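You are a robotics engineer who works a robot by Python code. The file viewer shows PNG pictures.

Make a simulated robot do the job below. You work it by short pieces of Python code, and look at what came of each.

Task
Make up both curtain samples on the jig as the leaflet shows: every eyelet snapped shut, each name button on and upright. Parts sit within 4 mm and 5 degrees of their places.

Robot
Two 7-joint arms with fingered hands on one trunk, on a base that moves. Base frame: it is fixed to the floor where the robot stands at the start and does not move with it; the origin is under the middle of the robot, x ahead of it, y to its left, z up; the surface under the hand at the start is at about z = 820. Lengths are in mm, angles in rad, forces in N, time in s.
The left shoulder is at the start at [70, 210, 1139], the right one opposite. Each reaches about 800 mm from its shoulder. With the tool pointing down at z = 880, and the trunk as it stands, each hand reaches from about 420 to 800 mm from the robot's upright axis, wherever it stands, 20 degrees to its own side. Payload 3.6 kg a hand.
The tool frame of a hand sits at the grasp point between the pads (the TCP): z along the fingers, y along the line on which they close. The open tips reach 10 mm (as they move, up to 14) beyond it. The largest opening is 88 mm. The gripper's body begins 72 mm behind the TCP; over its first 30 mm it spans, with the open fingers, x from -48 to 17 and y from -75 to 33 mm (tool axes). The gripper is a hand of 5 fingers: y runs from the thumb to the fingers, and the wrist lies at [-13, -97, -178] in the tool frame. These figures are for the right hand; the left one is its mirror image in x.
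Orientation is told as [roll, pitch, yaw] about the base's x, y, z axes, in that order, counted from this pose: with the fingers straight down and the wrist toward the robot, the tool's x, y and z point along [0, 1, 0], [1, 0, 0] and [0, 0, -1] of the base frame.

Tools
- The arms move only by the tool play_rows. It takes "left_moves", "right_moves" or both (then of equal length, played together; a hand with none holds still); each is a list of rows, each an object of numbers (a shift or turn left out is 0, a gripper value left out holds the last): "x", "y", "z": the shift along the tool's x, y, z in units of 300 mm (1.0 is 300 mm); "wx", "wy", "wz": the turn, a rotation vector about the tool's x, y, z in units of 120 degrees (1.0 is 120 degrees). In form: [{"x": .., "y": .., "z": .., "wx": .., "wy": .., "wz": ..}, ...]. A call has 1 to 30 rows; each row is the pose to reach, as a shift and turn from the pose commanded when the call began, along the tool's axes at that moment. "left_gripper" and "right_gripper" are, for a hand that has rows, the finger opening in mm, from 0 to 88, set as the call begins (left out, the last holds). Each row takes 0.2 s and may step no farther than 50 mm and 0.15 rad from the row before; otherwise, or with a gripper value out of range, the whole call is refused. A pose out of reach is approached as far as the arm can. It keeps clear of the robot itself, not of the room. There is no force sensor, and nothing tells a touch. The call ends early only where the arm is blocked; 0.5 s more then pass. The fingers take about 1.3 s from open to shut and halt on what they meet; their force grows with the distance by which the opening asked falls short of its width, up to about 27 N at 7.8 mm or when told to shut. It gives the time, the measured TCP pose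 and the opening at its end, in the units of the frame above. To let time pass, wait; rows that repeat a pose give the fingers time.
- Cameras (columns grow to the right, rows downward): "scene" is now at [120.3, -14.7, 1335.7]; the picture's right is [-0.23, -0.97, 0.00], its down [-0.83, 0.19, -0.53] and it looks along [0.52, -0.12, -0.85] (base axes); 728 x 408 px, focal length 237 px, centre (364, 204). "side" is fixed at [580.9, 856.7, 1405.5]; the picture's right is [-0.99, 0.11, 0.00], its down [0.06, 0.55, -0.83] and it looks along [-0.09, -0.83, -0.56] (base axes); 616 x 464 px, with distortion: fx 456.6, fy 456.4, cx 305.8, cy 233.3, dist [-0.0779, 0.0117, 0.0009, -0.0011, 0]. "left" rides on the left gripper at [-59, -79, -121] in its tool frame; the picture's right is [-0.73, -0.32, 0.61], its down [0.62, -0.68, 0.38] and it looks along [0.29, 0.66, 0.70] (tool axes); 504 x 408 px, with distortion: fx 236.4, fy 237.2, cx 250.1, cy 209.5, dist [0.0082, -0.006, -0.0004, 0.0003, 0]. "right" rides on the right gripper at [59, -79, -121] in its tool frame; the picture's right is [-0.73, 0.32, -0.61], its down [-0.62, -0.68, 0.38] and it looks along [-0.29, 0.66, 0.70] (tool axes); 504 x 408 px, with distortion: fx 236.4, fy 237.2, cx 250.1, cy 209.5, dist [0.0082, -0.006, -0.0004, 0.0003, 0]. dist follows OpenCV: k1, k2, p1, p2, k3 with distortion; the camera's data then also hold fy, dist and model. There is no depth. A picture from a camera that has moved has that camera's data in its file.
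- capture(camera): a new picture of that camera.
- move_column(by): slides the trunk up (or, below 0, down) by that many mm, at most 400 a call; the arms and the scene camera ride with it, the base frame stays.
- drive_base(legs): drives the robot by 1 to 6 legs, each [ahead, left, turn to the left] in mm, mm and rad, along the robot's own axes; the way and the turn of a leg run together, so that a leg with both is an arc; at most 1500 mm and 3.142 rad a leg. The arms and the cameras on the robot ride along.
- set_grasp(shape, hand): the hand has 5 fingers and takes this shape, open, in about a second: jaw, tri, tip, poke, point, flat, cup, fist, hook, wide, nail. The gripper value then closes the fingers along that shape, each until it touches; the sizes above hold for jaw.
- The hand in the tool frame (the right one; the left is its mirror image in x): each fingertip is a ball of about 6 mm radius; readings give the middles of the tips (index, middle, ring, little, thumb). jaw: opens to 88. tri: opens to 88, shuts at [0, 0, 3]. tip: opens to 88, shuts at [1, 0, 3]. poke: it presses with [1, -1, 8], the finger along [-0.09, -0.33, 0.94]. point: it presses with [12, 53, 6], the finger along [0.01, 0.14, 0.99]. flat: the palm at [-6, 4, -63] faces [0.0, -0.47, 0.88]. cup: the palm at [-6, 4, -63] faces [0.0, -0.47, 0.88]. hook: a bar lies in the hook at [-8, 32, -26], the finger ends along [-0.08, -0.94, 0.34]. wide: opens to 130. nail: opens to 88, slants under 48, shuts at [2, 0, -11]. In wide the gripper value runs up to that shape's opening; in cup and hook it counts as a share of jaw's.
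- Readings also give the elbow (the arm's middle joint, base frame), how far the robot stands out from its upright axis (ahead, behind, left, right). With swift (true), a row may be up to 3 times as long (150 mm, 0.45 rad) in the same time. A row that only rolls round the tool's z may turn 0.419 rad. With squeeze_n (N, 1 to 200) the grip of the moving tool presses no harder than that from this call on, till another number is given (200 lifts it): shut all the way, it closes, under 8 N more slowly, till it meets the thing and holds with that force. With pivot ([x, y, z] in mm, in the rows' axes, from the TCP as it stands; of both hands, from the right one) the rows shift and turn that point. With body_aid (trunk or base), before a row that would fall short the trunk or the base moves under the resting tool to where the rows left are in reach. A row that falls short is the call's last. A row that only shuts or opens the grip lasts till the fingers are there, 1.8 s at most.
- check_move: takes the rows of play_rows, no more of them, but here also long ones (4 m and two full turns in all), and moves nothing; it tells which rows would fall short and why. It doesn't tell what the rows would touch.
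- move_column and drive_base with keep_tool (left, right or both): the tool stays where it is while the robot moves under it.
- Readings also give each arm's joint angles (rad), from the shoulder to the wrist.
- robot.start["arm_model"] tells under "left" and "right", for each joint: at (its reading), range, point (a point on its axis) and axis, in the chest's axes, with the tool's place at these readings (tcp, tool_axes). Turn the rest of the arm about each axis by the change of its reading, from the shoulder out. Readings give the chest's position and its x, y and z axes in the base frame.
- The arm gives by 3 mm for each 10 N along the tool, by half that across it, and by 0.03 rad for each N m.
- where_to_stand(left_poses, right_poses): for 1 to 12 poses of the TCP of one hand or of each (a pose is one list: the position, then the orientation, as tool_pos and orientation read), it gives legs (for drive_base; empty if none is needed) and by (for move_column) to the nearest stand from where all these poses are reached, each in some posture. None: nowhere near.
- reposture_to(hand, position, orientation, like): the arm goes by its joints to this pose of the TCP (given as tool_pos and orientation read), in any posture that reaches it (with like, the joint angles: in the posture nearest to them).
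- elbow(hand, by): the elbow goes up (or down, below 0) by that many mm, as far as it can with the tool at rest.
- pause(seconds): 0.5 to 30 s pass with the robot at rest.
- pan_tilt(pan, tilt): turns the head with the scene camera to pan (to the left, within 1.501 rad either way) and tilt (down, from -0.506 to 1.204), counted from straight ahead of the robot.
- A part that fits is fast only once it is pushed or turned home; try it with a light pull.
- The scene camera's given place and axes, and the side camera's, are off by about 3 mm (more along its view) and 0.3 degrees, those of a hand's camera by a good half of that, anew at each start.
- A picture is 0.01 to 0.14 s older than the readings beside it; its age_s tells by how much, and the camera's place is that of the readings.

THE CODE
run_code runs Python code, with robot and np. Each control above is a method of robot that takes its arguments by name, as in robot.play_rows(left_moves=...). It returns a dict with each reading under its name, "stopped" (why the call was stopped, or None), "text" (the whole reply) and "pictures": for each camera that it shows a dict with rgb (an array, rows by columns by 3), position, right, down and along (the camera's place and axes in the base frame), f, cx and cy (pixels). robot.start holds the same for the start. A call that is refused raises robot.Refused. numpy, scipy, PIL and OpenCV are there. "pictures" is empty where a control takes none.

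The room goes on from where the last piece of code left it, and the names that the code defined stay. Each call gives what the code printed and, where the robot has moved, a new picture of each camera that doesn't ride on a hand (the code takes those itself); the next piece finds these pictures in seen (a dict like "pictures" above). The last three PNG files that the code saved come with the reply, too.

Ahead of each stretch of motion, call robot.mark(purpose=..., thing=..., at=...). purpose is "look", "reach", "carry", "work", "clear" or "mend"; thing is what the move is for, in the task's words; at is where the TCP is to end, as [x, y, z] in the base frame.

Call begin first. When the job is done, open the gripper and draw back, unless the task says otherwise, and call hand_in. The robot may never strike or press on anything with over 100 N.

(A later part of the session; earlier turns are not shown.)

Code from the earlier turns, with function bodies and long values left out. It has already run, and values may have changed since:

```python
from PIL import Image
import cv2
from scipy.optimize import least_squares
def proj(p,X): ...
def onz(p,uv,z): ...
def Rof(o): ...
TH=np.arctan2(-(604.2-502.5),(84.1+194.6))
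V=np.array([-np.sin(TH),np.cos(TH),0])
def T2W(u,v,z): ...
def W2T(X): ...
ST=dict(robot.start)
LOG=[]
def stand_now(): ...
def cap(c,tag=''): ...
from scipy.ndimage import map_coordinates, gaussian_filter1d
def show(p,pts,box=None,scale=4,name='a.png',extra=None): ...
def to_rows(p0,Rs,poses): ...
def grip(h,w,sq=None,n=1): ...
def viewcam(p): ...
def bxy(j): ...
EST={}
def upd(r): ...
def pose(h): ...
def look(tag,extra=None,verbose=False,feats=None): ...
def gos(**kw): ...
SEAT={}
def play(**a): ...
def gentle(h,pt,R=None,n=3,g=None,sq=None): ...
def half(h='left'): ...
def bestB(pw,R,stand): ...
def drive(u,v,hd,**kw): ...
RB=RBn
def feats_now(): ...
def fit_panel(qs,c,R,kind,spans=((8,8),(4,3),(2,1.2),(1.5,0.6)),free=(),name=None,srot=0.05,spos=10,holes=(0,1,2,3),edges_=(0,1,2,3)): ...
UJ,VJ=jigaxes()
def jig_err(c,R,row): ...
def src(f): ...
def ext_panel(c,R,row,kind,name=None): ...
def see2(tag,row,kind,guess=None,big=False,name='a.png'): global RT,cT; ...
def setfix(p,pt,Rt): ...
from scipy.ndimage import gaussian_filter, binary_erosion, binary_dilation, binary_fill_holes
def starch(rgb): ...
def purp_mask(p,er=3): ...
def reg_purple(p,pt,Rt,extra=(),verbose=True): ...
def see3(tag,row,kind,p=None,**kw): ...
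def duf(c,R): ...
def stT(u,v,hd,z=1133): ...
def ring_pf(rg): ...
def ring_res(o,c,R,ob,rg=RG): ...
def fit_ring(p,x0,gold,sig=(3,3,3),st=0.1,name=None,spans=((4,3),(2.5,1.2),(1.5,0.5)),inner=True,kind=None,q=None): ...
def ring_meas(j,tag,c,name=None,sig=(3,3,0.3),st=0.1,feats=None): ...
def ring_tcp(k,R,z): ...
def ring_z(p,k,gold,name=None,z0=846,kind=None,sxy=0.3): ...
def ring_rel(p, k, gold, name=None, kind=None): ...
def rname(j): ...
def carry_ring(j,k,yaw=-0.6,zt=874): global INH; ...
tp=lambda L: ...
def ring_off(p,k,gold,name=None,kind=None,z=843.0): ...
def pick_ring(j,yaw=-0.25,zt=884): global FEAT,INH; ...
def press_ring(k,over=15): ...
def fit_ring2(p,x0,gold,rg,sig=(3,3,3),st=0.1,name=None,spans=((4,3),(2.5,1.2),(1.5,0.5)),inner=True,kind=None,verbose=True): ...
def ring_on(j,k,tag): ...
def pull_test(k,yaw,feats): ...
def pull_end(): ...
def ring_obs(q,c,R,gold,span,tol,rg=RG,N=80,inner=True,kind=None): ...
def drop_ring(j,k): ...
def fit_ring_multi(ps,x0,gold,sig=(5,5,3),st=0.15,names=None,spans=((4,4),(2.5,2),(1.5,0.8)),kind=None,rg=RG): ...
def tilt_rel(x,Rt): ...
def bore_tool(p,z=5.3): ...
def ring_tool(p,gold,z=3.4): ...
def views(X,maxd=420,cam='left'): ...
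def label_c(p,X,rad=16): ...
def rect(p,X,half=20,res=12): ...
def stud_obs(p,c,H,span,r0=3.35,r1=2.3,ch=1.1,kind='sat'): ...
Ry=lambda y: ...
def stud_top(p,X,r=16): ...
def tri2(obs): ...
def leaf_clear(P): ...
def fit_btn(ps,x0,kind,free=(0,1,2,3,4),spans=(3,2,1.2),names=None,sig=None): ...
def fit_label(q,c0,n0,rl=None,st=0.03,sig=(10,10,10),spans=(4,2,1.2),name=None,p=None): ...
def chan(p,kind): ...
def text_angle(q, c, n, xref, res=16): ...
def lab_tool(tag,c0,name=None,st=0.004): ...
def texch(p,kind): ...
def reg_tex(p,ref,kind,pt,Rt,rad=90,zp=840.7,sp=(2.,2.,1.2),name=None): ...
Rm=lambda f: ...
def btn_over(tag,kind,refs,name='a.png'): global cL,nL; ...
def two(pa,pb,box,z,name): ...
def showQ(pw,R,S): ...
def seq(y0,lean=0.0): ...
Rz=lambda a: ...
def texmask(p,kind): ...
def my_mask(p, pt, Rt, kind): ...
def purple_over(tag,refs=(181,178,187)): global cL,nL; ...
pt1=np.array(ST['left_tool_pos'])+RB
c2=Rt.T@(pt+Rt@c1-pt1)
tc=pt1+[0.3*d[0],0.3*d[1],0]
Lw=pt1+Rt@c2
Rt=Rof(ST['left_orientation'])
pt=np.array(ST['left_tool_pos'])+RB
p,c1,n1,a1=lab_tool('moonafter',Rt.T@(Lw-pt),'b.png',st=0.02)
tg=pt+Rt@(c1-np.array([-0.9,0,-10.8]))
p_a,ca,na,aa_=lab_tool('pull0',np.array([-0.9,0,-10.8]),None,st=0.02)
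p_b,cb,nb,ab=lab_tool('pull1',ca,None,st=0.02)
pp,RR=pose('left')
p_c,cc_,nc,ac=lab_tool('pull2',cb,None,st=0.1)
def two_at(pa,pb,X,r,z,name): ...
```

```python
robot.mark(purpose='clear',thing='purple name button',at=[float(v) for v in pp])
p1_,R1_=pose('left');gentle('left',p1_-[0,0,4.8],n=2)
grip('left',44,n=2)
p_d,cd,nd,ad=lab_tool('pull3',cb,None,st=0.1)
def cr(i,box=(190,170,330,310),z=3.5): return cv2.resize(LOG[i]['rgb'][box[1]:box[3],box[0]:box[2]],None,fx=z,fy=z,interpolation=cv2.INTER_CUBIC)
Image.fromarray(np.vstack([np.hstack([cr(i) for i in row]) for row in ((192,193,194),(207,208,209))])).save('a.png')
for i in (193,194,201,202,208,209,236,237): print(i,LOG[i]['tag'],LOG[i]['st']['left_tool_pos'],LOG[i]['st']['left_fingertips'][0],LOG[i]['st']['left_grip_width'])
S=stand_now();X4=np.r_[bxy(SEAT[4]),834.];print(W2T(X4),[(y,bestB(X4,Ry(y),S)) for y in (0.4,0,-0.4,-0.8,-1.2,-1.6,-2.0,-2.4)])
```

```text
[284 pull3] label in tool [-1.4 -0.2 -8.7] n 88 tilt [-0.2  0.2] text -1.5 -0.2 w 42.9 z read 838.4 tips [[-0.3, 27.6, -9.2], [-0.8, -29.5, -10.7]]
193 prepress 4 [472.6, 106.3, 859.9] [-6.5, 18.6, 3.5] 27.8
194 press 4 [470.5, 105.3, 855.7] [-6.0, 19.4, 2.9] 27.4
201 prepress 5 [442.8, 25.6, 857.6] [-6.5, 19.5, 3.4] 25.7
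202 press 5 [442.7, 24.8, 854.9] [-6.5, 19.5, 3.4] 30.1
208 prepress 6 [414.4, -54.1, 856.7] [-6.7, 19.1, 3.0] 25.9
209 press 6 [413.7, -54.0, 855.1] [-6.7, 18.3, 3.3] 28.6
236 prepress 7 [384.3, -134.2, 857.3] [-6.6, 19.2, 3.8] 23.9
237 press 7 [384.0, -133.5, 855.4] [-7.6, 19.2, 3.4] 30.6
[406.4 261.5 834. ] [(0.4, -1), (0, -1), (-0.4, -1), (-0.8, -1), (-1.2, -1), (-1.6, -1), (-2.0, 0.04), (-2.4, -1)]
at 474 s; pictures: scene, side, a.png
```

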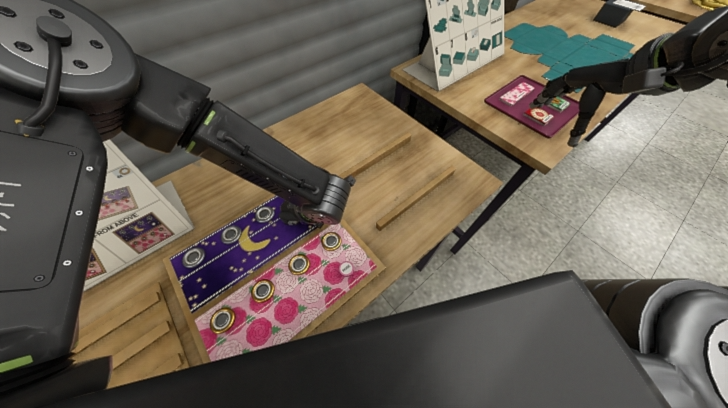

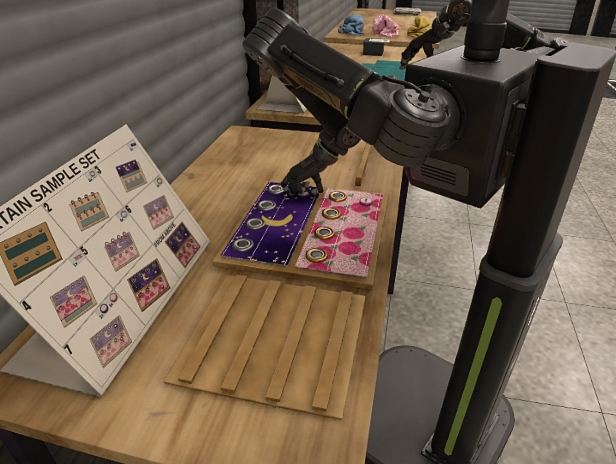

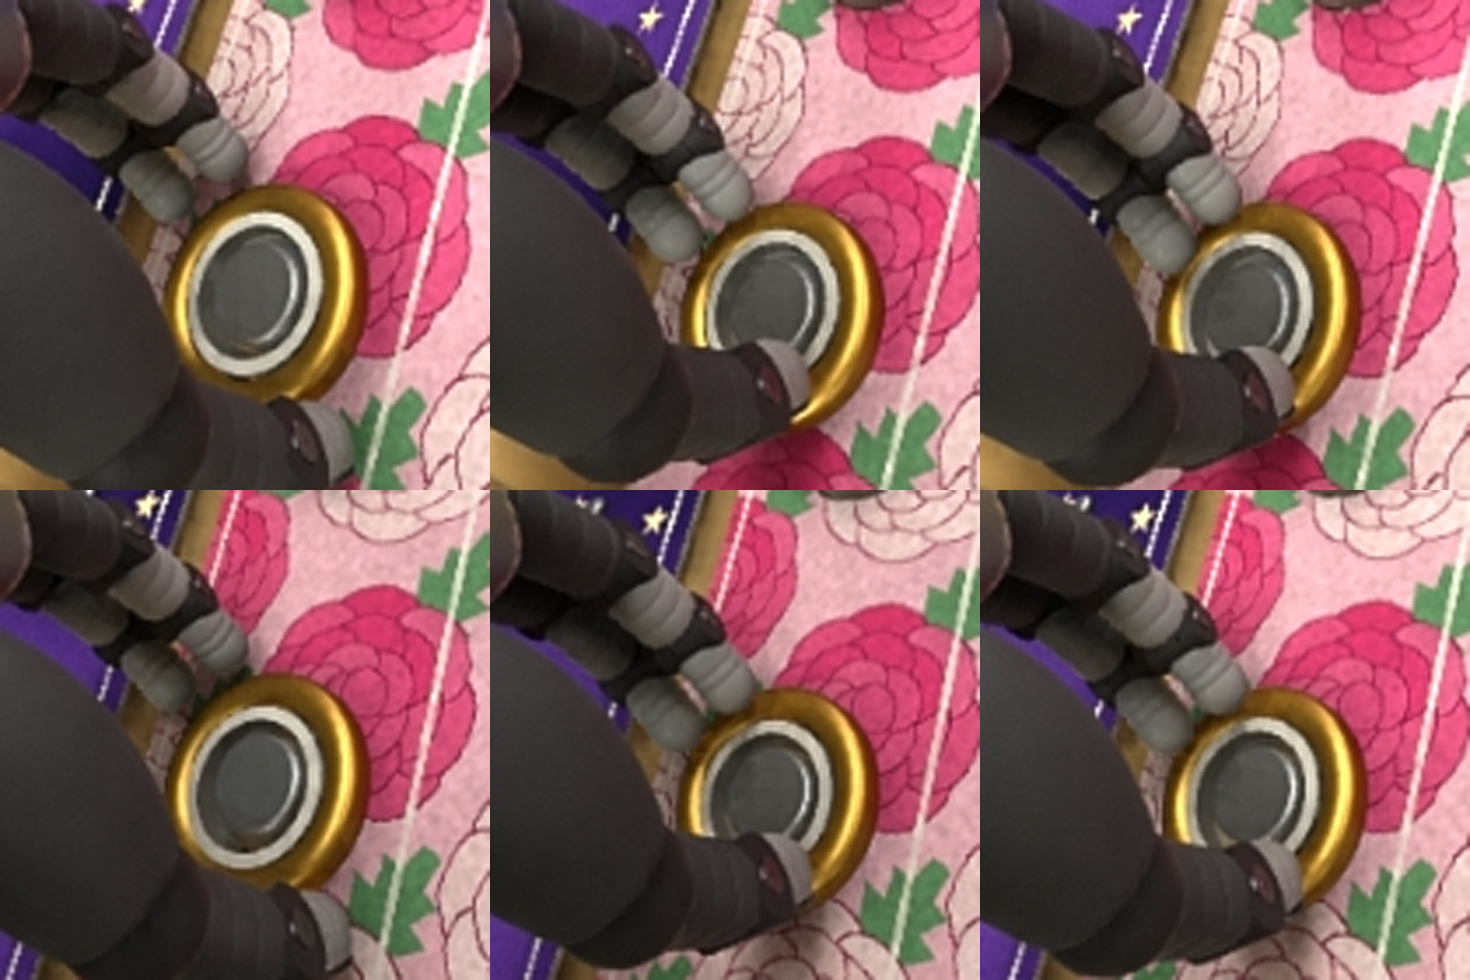

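```python
print([(i,LOG[i]['cam'],LOG[i]['tag']) for i in (186,187,242,243,244,245,264,265)])
ref=LOG[265];now=cap('side','rest');pl=LOG[242]
if pl['cam']=='side':
    rows_=[]
    for k in (4,5):
        m=proj(ref,np.r_[bxy(SEAT[k]),845.])[0];x0,y0=int(m[0])-20,int(m[1])-16
        rows_.append(np.hstack([cv2.resize(q['rgb'][y0:y0+32,x0:x0+40],None,fx=12,fy=12,interpolation=cv2.INTER_CUBIC) for q in (ref,pl,now)]))
    Image.fromarray(np.vstack(rows_)).save('a.png')
else:
    show(pl,None,None,2,'a.png')
```

```text
[(186, 'side', 'pull'), (187, 'left', 'purple after pull'), (242, 'side', 'pull'), (243, 'left', 'pink after pull'), (244, 'scene', 'leaflet'), (245, 'side', 'leaflet'), (264, 'scene', 'legs'), (265, 'side', 'legs')]
at 474 s; pictures: a.png
```

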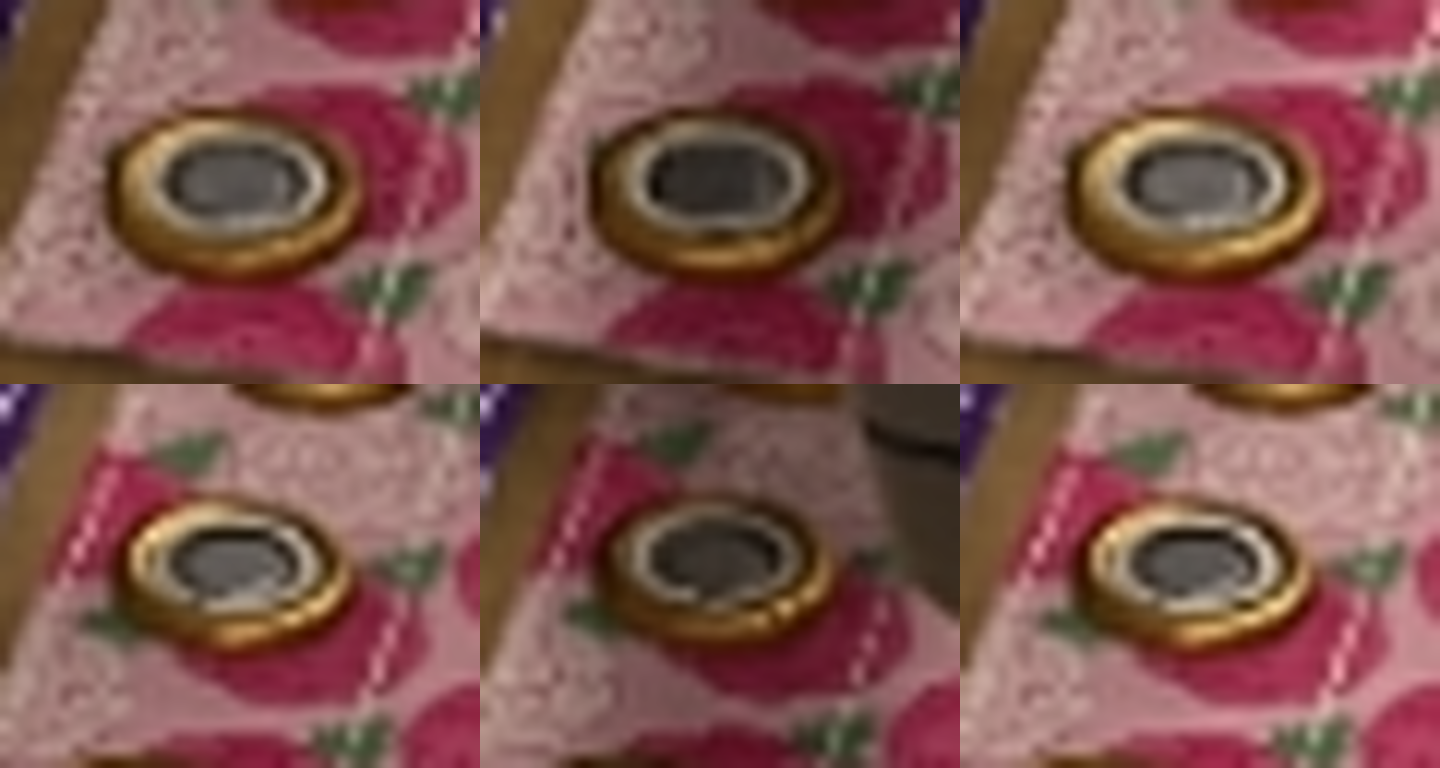

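```python
def shift_of(A,B,ch,mask):
    yy,xx=np.nonzero(mask);a=ch(A);b=ch(B);a0=a[yy,xx]
    def F(x): return map_coordinates(b,[yy+x[1],xx+x[0]],order=3)*x[2]+x[3]+x[4]*(xx-xx.mean())+x[5]*(yy-yy.mean())-a0
    s=least_squares(F,[0,-0.3,1,0,0,0]);return np.round(s.x[:2],2)
blue=lambda q:gaussian_filter(np.log(q['rgb'][...,2].astype(float)+15),0.6);green=lambda q:gaussian_filter(np.log(q['rgb'][...,1].astype(float)+15),0.6)
Z=np.array(np.meshgrid(np.arange(616),np.arange(464))).reshape(2,-1).T.astype(float)
XX=onz(ref,Z,846.6).reshape(464,616,3)
for k in (4,5,7):
    # centre of the bore as seen here
    c=bxy(SEAT[k]);best=None;b=blue(ref)
    for dx in np.arange(-8,8.1,1):
        for dy in np.arange(-8,8.1,1):
            r=np.linalg.norm(XX[150:290,290:390,:2]-c-[dx,dy],axis=2);w=np.exp(-((r-14.5)/1.5)**2);w2=np.exp(-((r-20.5)/2)**2)+np.exp(-((r-11)/1.5)**2);bb=b[150:290,290:390];sc=(w*bb).sum()/w.sum()-(w2*bb).sum()/w2.sum()
            if best is None or sc>best[0]: best=(sc,dx,dy)
    r=np.linalg.norm(XX[...,:2]-c-best[1:],axis=2)
    for R_ in (LOG[245],ref,now):
        print(k,best[1:],'rim',shift_of(R_,pl,blue,(r>12)&(r<18.5)),'panel',shift_of(R_,pl,green,(r>33)&(r<48)&(((XX-np.r_[c+best[1:],846.6])@UJ)<12)&(((XX-np.r_[c+best[1:],846.6])@VJ)<36)))
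    print('  control rim',shift_of(ref,now,blue,(r>12)&(r<18.5)),shift_of(LOG[245],now,blue,(r>12)&(r<18.5)))
```

```text
4 (np.float64(3.0), np.float64(-4.0)) rim [-0.  -0.1] panel [ 0.1 -0.4]
4 (np.float64(3.0), np.float64(-4.0)) rim [ 0.3 -0. ] panel [ 0.2 -0.5]
4 (np.float64(3.0), np.float64(-4.0)) rim [0.3 0. ] panel [ 0.2 -0.5]
  control rim [-0.1 -0. ] [-0.3 -0.1]
5 (np.float64(3.0), np.float64(-5.0)) rim [ 0.1 -0.3] panel [-0.1  0. ]
5 (np.float64(3.0), np.float64(-5.0)) rim [ 0.3 -0.3] panel [-0.   0.1]
5 (np.float64(3.0), np.float64(-5.0)) rim [ 0.3 -0.3] panel [ 0.  -0.1]
  control rim [0. 0.] [-0.1 -0.1]
7 (np.float64(2.0), np.float64(-4.0)) rim [-1.4 -2.9] panel [4.6 1.2]
7 (np.float64(2.0), np.float64(-4.0)) rim [ 0.1 -0.3] panel [-6.   1.5]
7 (np.float64(2.0), np.float64(-4.0)) rim [ 0.8 -2.3] panel [-6.5  1.6]
  control rim [-0.  0.] [0.5 0.6]
at 474 s; pictures: none, as the robot has not moved
```

```python
for i in (194,238,239,240,241,243):
    s=LOG[i]['st'];print(i,LOG[i]['tag'],np.round(W2T(np.array(s['left_tool_pos'])+RB),1),np.array(s['left_orientation'])-[0,0,TH],s['left_shape'],s['left_grip_width'],s['left_fingertips'][0],s['left_fingertips'][4],W2T(np.r_[s['robot x, y, heading'][:2],0]))
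print(W2T(np.r_[bxy(SEAT[6]),0]))
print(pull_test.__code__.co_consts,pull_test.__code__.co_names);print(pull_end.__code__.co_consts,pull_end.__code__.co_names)
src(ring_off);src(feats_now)
for st_ in [(-20,130,-0.2),(-20,150,-0.45),(-60,150,-0.45),(-20,200,-0.45),(0,100,-0.3),(-40,200,-0.3)]:
    S=stT(*st_,1140);print(st_,[(y,bestB(X4,Ry(y),S)) for y in (0,-0.4,-0.7,-1.0,-1.3)])
```

```text
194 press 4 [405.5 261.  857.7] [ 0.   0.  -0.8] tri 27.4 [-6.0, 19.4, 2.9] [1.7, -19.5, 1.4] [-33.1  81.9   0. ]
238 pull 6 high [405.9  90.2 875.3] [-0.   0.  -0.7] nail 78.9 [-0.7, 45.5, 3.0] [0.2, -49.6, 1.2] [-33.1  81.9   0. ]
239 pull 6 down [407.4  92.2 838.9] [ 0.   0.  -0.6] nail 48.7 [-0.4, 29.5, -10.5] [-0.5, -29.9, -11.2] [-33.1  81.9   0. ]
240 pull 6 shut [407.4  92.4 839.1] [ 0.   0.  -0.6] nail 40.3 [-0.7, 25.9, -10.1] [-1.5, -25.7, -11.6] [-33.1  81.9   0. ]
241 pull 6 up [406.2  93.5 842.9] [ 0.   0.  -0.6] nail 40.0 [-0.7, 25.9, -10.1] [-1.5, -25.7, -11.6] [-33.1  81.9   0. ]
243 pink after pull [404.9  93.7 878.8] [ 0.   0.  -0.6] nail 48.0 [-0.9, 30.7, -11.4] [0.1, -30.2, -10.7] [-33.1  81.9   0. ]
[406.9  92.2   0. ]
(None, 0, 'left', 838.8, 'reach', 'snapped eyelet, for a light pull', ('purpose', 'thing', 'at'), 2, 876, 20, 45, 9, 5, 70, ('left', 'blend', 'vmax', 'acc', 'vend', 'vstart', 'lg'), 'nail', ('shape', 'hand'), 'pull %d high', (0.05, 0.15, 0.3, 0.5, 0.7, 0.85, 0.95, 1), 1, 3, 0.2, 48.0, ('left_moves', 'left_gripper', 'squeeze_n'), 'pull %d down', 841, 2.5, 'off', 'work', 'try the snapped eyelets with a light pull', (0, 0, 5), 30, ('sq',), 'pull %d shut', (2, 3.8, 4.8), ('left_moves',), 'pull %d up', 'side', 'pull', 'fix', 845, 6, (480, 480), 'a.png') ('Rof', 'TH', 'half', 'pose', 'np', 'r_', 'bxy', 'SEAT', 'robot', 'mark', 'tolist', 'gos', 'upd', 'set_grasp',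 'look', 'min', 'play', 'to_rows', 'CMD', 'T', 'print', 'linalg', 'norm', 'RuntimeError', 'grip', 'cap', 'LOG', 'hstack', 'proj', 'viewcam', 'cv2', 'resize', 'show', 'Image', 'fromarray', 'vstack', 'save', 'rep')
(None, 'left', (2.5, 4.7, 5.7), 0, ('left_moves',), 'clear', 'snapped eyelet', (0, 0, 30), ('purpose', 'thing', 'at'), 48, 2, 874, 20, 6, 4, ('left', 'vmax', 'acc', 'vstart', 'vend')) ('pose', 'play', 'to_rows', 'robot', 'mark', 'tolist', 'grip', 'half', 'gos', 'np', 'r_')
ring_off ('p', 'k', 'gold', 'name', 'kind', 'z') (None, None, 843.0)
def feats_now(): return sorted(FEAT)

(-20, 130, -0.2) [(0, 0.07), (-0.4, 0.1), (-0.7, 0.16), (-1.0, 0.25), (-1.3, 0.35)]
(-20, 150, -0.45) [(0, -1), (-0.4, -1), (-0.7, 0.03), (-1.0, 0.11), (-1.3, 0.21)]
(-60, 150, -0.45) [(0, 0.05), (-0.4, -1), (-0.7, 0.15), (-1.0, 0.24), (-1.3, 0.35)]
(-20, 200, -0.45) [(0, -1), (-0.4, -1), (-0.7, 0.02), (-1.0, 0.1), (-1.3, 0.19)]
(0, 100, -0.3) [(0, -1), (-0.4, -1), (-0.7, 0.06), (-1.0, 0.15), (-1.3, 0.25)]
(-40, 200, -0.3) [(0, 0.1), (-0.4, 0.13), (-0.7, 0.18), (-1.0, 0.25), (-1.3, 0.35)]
at 474 s; pictures: none, as the robot has not moved
```

```python
Rt=Rof(ST['left_orientation']);pt=np.array(ST['left_tool_pos'])+RB;EST['left']=(pt,Rt)
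tg=pt+[0,0,48]+V*12
robot.mark(purpose='clear',thing='purple name button',at=[float(v) for v in tg])
gos(left=[(pt+[0,0,20],Rt),(tg,Ry(0.1))],lg=48,vmax=25)
pF=cap('left','purple done');show(pF,None,None,2,'a.png')
robot.mark(purpose='reach',thing='leftmost eyelet of the pink panel, for a light pull',at=[float(v) for v in np.r_[bxy(SEAT[4]),838.8]])
drive(-30,135,-0.24)
print(W2T(np.array(ST['left_tool_pos'])),np.array(ST['left_orientation'])-[0,0,TH],ST['stopped'])
S=stand_now();print([(y,bestB(X4,Ry(y),S)) for y in (-0.4,-0.7,-0.85,-1.0,-1.3)])
```

```text
stand [-33.3 132.    0. ] -0.2388018368191786 1149.1
[380.9  99.9 888.7] [ 0.  -0.   0.3] None
[(-0.4, 0.13), (-0.7, 0.19), (-0.85, 0.23), (-1.0, 0.28), (-1.3, 0.38)]
at 477 s; pictures: scene, side, a.png
```

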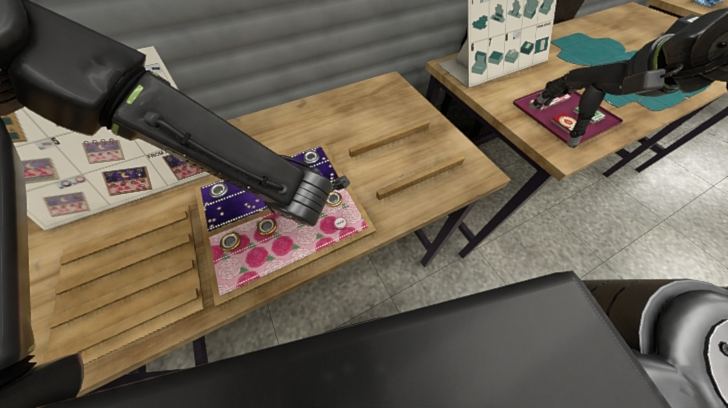

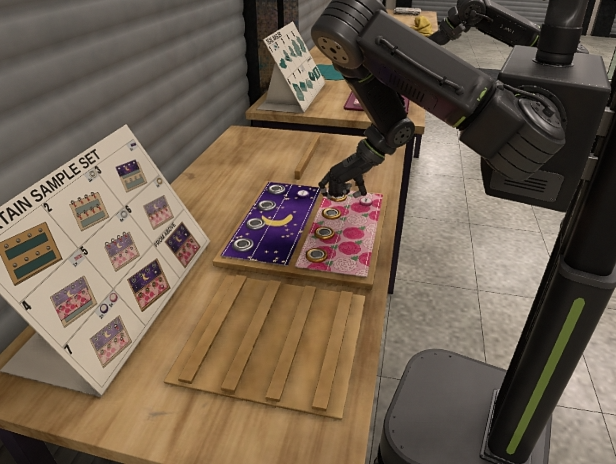

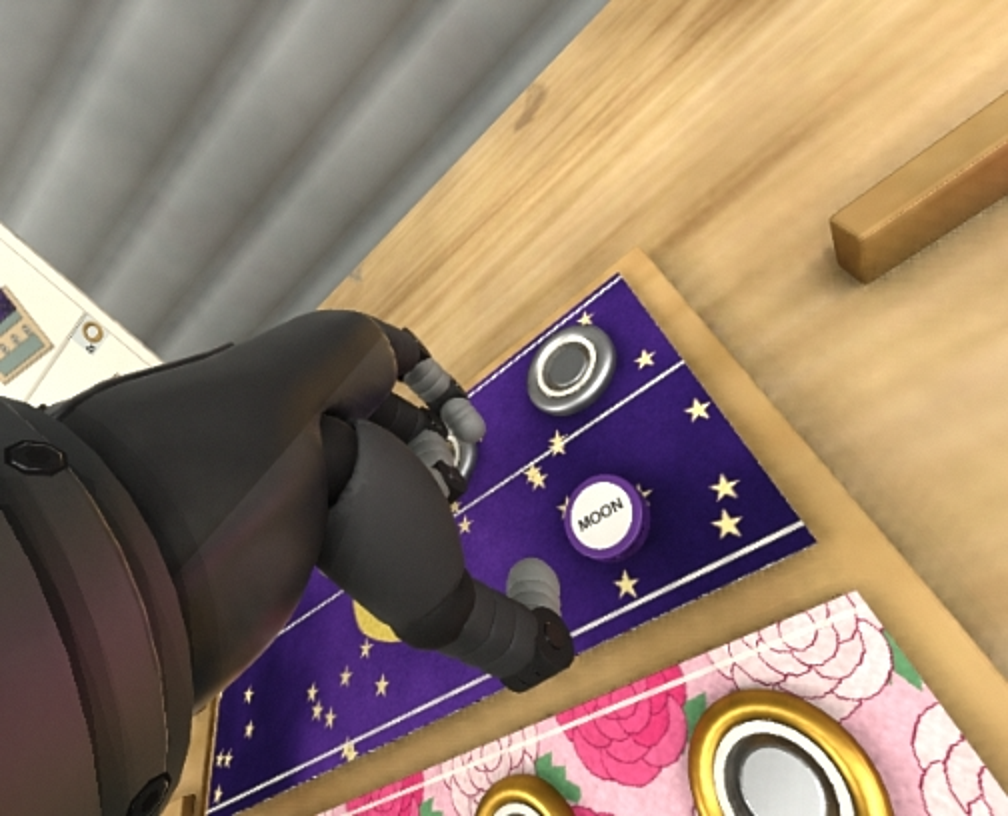

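```python
pG=cap('left','after back')
half();R4=Ry(-0.8);hov=np.r_[bxy(SEAT[4]),860.]-np.r_[(R4@[-0.7,0,0])[:2],0]
gos(left=[(hov+[0,0,12]-V*30,Ry(-0.65)),(hov,R4)],vmax=45)
p=look('pull 4 high');pt,Rt=EST['left'];print('eyelet in tool',Rt.T@(np.r_[bxy(SEAT[4]),846.6]-pt))
show(p,None,None,2,'a.png');show(pG,None,None,2,'b.png')
```

```text
[288 pull 4 high] nf=5 tool [473.8 105.8 859.1] rpy [    4.    -3. -1151.] vs reading [ 1.4 -0.3  1.2] vs aim [ 1.7 -0.8 -0.9] w 47.6
eyelet in tool [-2.  -1.5 12.5]
at 480 s; pictures: scene, side, a.png, b.png
```

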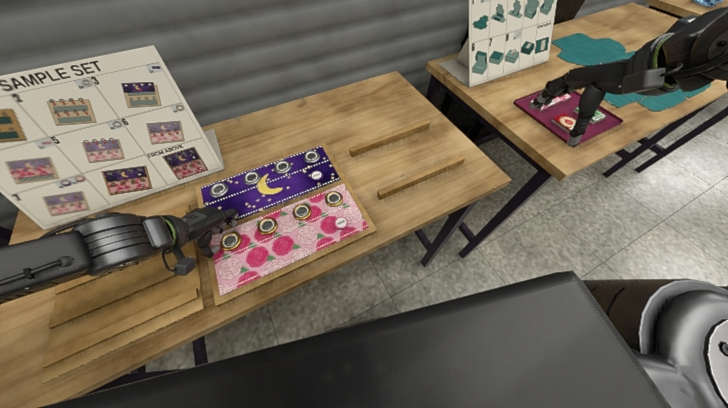

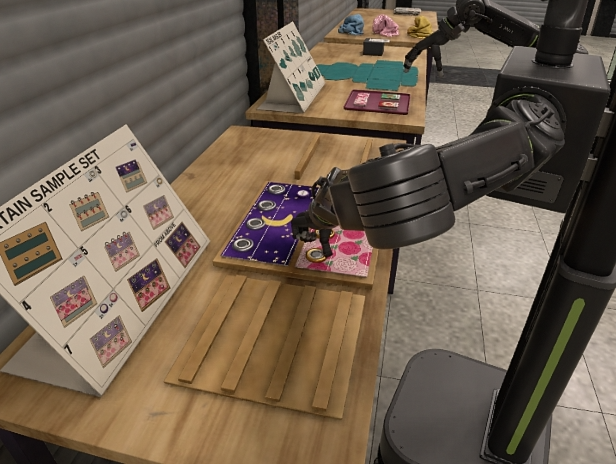

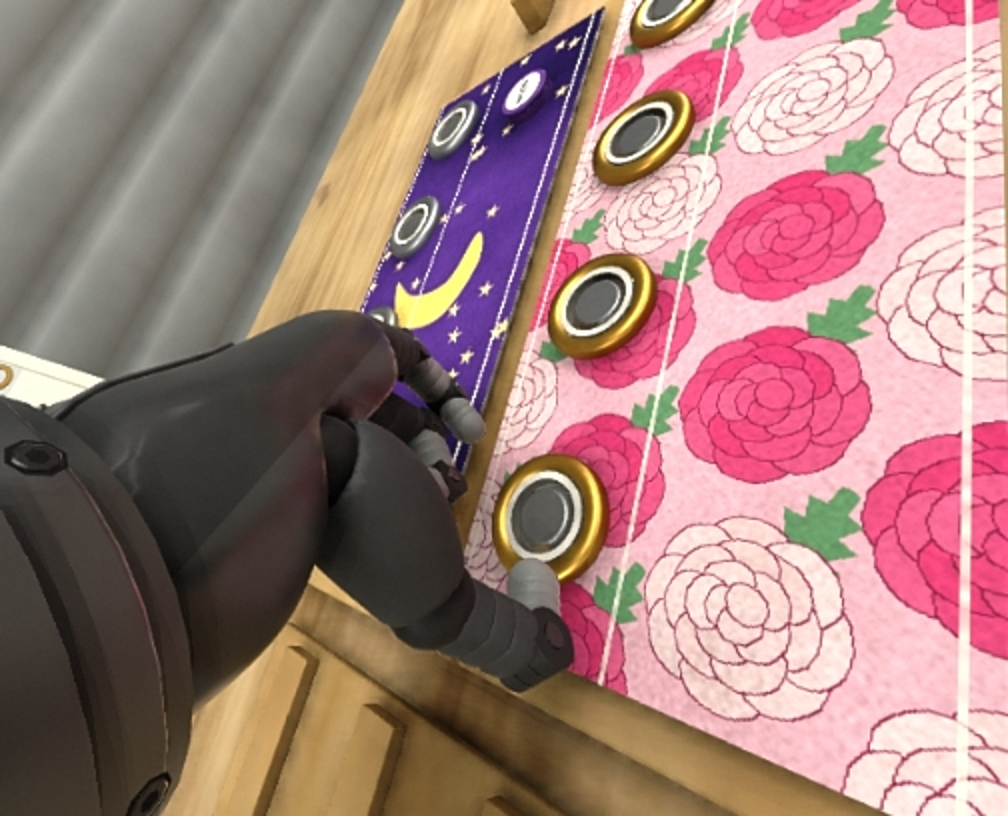

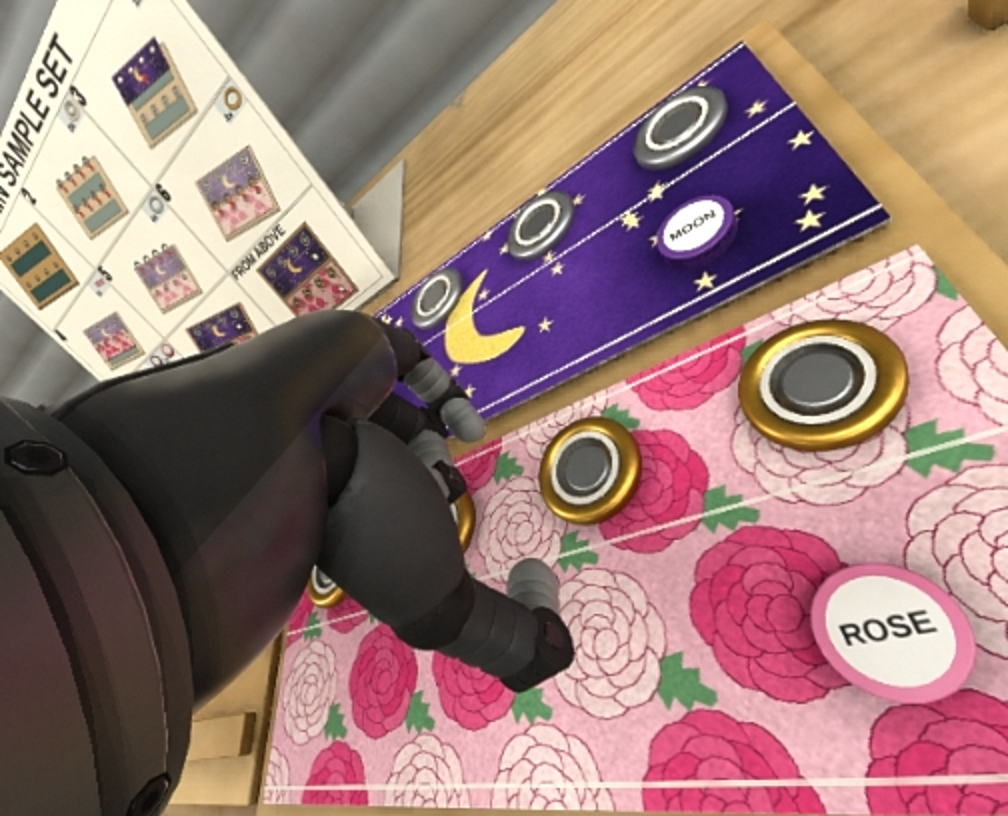

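```python
tg=np.r_[bxy(SEAT[4]),838.8]-np.r_[(Rt@[-0.7,0,0])[:2],0]
gos(left=[(tg+[0,0,13],Rt),(tg,Rt)],vmax=12)
p=look('pull 4 down');pt,Rt=EST['left'];o=Rt.T@(np.r_[bxy(SEAT[4]),846.6]-pt);print('eyelet in tool',o)
assert abs(o[0]+0.7)<2.5 and abs(o[1])<2.5 and pt[2]<841
robot.mark(purpose='work',thing='try the snapped eyelet with a light pull',at=[float(v) for v in tg+[0,0,5]])
grip('left',30,sq=5);q1=cap('left','pull 4 shut')
pp,RR=pose('left');play(left_moves=to_rows(pp,RR,[(pp+[0,0,z_],RR) for z_ in (2,3.8,5.0)]))
q2=cap('left','pull 4 up');print(ST['left_grip_width'])
two(q1,q2,(215,205,305,295),8,'a.png');two(q1,q2,(170,100,410,370),3,'b.png')
```

```text
[289 pull 4 down] nf=5 tool [473.7 105.7 838.4] rpy [    3.    -3. -1150.] vs reading [ 2.2 -0.5  0.5] vs aim [ 1.6 -0.9 -0.4] w 47.6
eyelet in tool [-1.8 -1.5 -8.2]
38.5
at 483 s; pictures: scene, side, a.png, b.png
```

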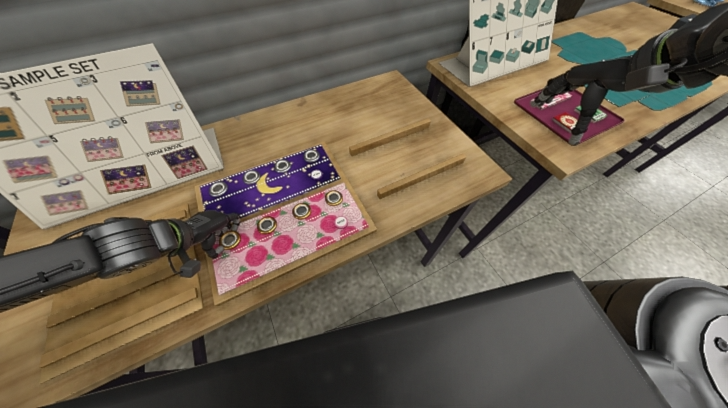

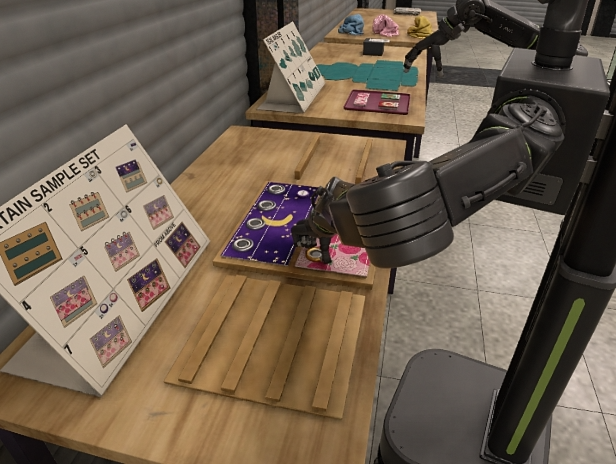

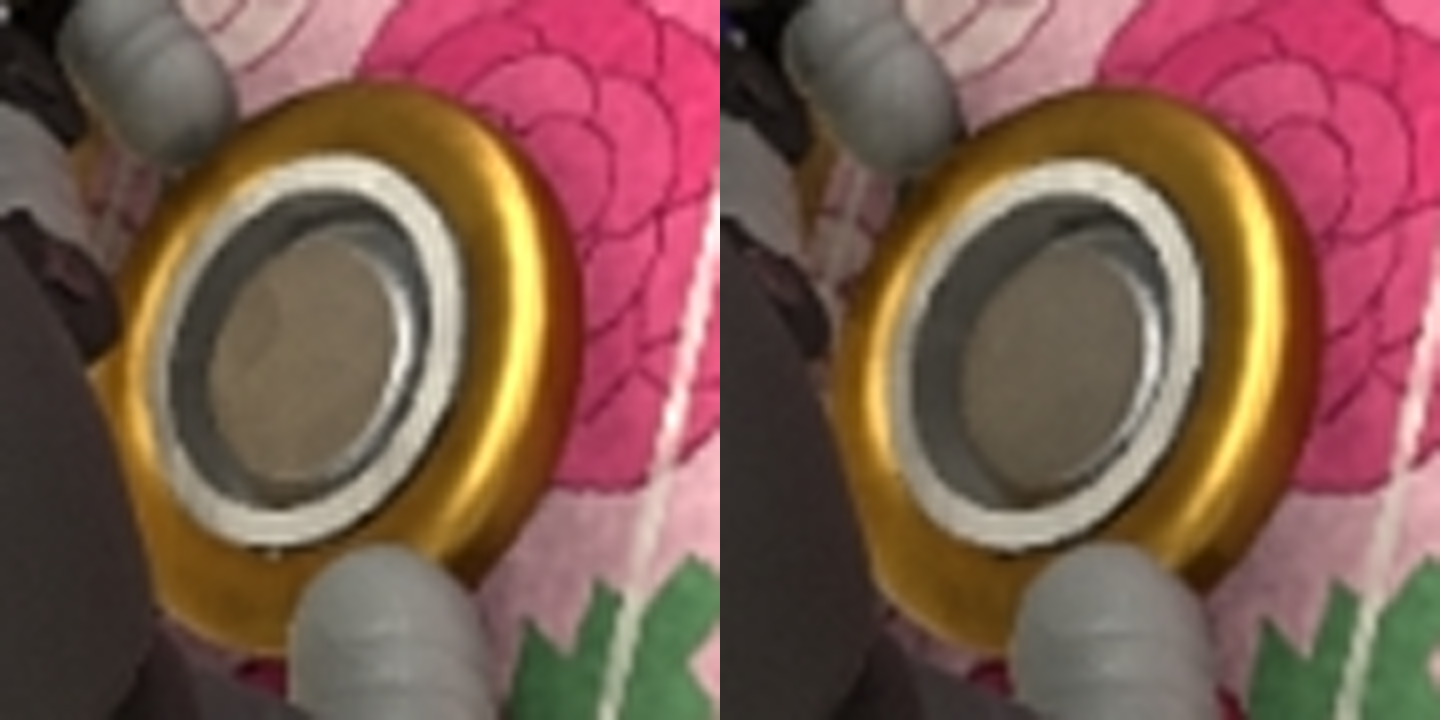

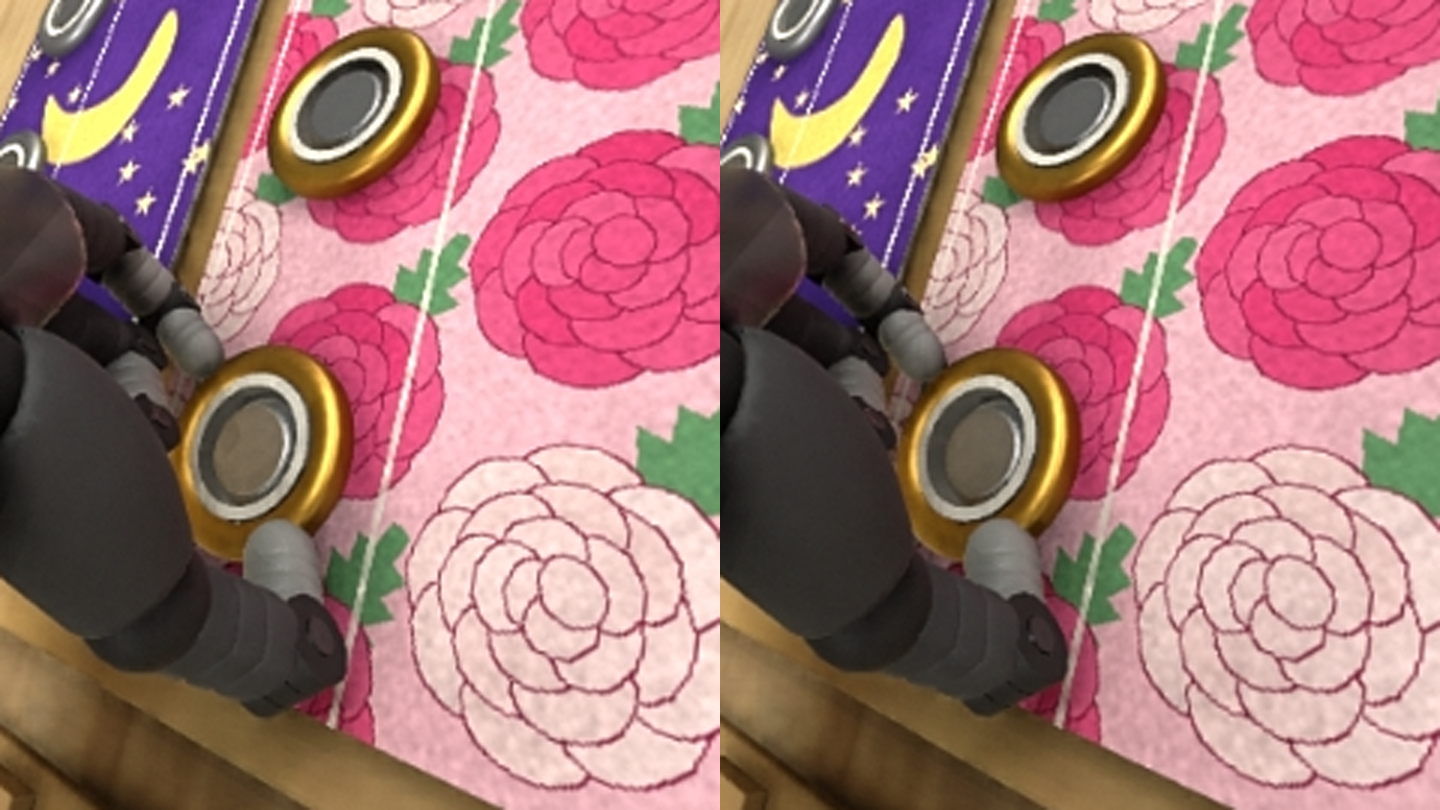

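```python
p1_,R1_=pose('left')
robot.mark(purpose='clear',thing='snapped eyelet',at=[float(v) for v in p1_+[0,0,60]])
play(left_moves=to_rows(p1_,R1_,[(p1_-[0,0,z_],R1_) for z_ in (2.5,4.6,5.4)]))
grip('left',49,n=2)
half();pA,RA=pose('left')
mid=pA+[0,0,55]+V*10
gos(left=[(pA+[0,0,20],RA),(mid,RA)],vmax=25)
pH=look('final 1');show(pH,None,None,2,'a.png')
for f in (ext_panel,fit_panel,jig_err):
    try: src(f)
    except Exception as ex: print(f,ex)
```

```text
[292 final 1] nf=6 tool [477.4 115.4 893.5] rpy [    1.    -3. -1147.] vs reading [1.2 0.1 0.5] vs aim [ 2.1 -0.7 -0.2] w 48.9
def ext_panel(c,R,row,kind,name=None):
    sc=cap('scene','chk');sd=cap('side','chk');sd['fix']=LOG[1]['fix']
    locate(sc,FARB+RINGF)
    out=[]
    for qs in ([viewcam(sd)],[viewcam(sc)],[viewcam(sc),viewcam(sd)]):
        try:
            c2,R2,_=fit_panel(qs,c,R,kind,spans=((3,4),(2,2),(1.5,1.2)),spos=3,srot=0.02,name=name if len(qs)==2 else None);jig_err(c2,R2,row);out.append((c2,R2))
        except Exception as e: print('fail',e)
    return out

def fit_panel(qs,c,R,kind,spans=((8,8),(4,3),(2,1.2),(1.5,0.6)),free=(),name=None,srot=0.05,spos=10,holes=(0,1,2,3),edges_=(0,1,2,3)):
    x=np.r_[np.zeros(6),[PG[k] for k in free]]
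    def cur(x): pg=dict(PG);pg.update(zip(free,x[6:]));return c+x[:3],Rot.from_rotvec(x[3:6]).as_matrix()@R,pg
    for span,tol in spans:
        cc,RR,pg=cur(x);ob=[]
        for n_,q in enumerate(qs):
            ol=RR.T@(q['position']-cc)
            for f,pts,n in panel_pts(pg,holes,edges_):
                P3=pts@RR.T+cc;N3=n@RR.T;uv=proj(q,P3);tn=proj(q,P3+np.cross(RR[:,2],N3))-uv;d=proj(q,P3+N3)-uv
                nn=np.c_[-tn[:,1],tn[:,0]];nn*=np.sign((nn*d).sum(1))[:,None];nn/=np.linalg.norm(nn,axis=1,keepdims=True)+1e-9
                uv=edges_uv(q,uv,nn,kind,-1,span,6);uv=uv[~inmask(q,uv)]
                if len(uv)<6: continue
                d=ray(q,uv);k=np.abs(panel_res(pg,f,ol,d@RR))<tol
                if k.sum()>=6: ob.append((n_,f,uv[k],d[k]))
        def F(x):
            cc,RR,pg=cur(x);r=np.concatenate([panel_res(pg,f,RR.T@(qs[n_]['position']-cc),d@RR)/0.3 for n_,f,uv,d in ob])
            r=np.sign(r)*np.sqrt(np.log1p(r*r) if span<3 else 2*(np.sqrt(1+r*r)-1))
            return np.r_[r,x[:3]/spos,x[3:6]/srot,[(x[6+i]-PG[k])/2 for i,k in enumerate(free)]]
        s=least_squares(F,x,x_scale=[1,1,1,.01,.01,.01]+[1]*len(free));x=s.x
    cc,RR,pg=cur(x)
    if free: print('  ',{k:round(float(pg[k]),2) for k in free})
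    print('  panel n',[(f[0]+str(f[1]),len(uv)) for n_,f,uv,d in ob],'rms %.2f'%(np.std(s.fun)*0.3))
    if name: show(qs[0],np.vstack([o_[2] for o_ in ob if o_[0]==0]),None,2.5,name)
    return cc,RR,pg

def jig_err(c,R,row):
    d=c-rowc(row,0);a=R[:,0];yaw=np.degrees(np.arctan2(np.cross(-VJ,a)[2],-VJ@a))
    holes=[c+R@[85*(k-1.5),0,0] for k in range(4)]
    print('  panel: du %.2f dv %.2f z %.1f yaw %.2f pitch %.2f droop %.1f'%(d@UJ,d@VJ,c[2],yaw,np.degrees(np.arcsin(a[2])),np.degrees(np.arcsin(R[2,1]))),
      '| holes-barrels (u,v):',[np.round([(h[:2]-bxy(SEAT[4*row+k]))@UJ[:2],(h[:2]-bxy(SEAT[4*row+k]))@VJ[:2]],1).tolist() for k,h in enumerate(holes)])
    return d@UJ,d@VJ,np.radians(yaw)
at 487 s; pictures: scene, side, a.png
```

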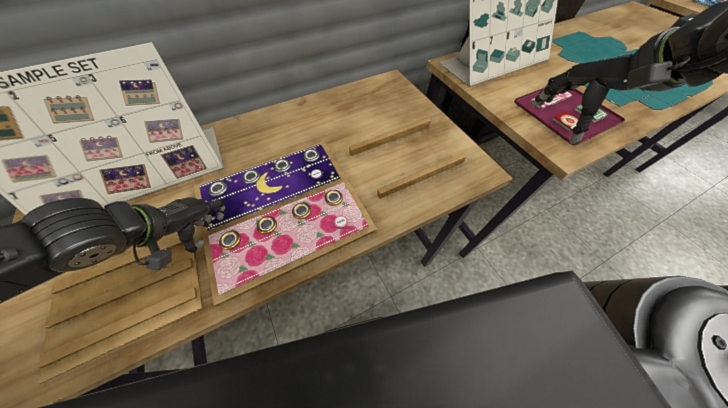

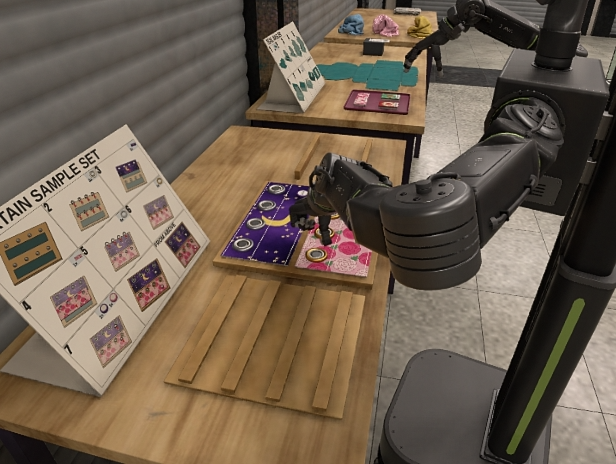

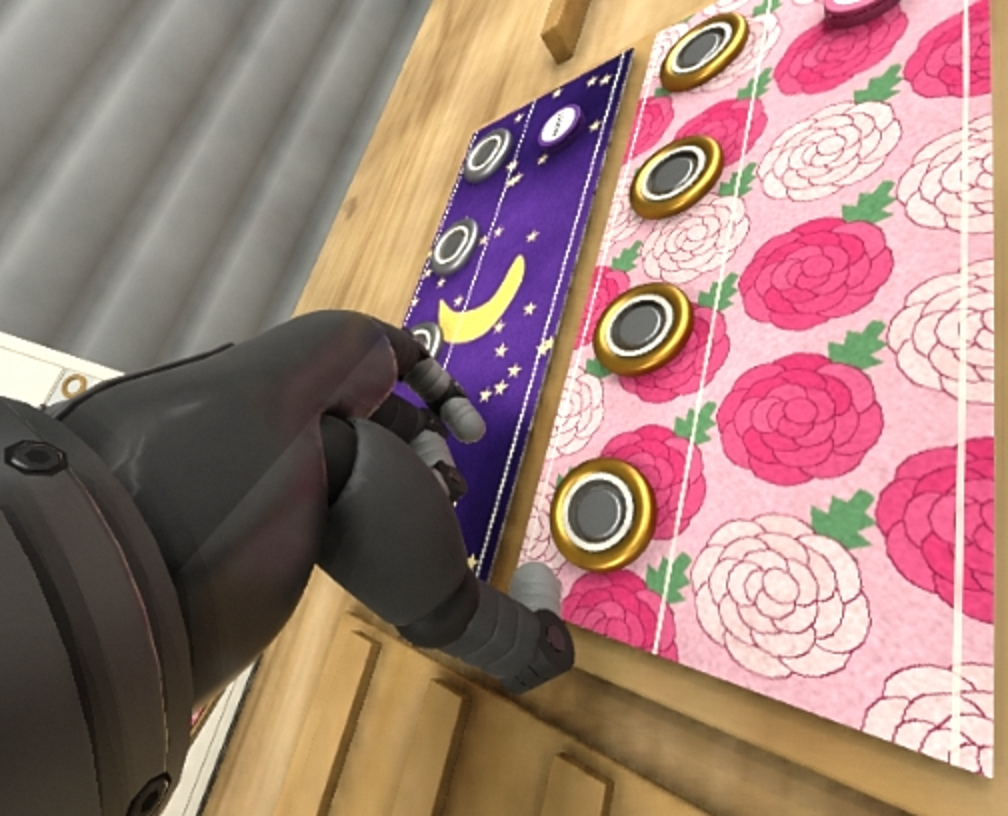

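```python
half();pA,RA=pose('left');tg=T2W(420,390,1010)
robot.mark(purpose='clear',thing='curtain samples',at=[float(v) for v in tg])
gos(left=[(tg,Ry(-0.7))],lg=88,vmax=45)
pI=look('final 2');show(pI,None,None,2,'a.png')
sc=cap('scene','final');sd=cap('side','final')
Image.fromarray(cv2.resize(sc['rgb'][30:330,0:420],None,fx=3.4,fy=3.4,interpolation=cv2.INTER_CUBIC)).save('b.png')
Image.fromarray(cv2.resize(sd['rgb'][120:400,0:400],None,fx=3.6,fy=3.6,interpolation=cv2.INTER_CUBIC)).save('c.png')
```

```text
[293 final 2] nf=8 tool [ 529.   222.7 1009.9] rpy [   -2.    -1. -1051.] vs reading [-0.6  1.5  2.3] vs aim [ 0.7  0.3 -0.1] w 83.8
at 489 s; pictures: scene, side, a.png, b.png, c.png
```

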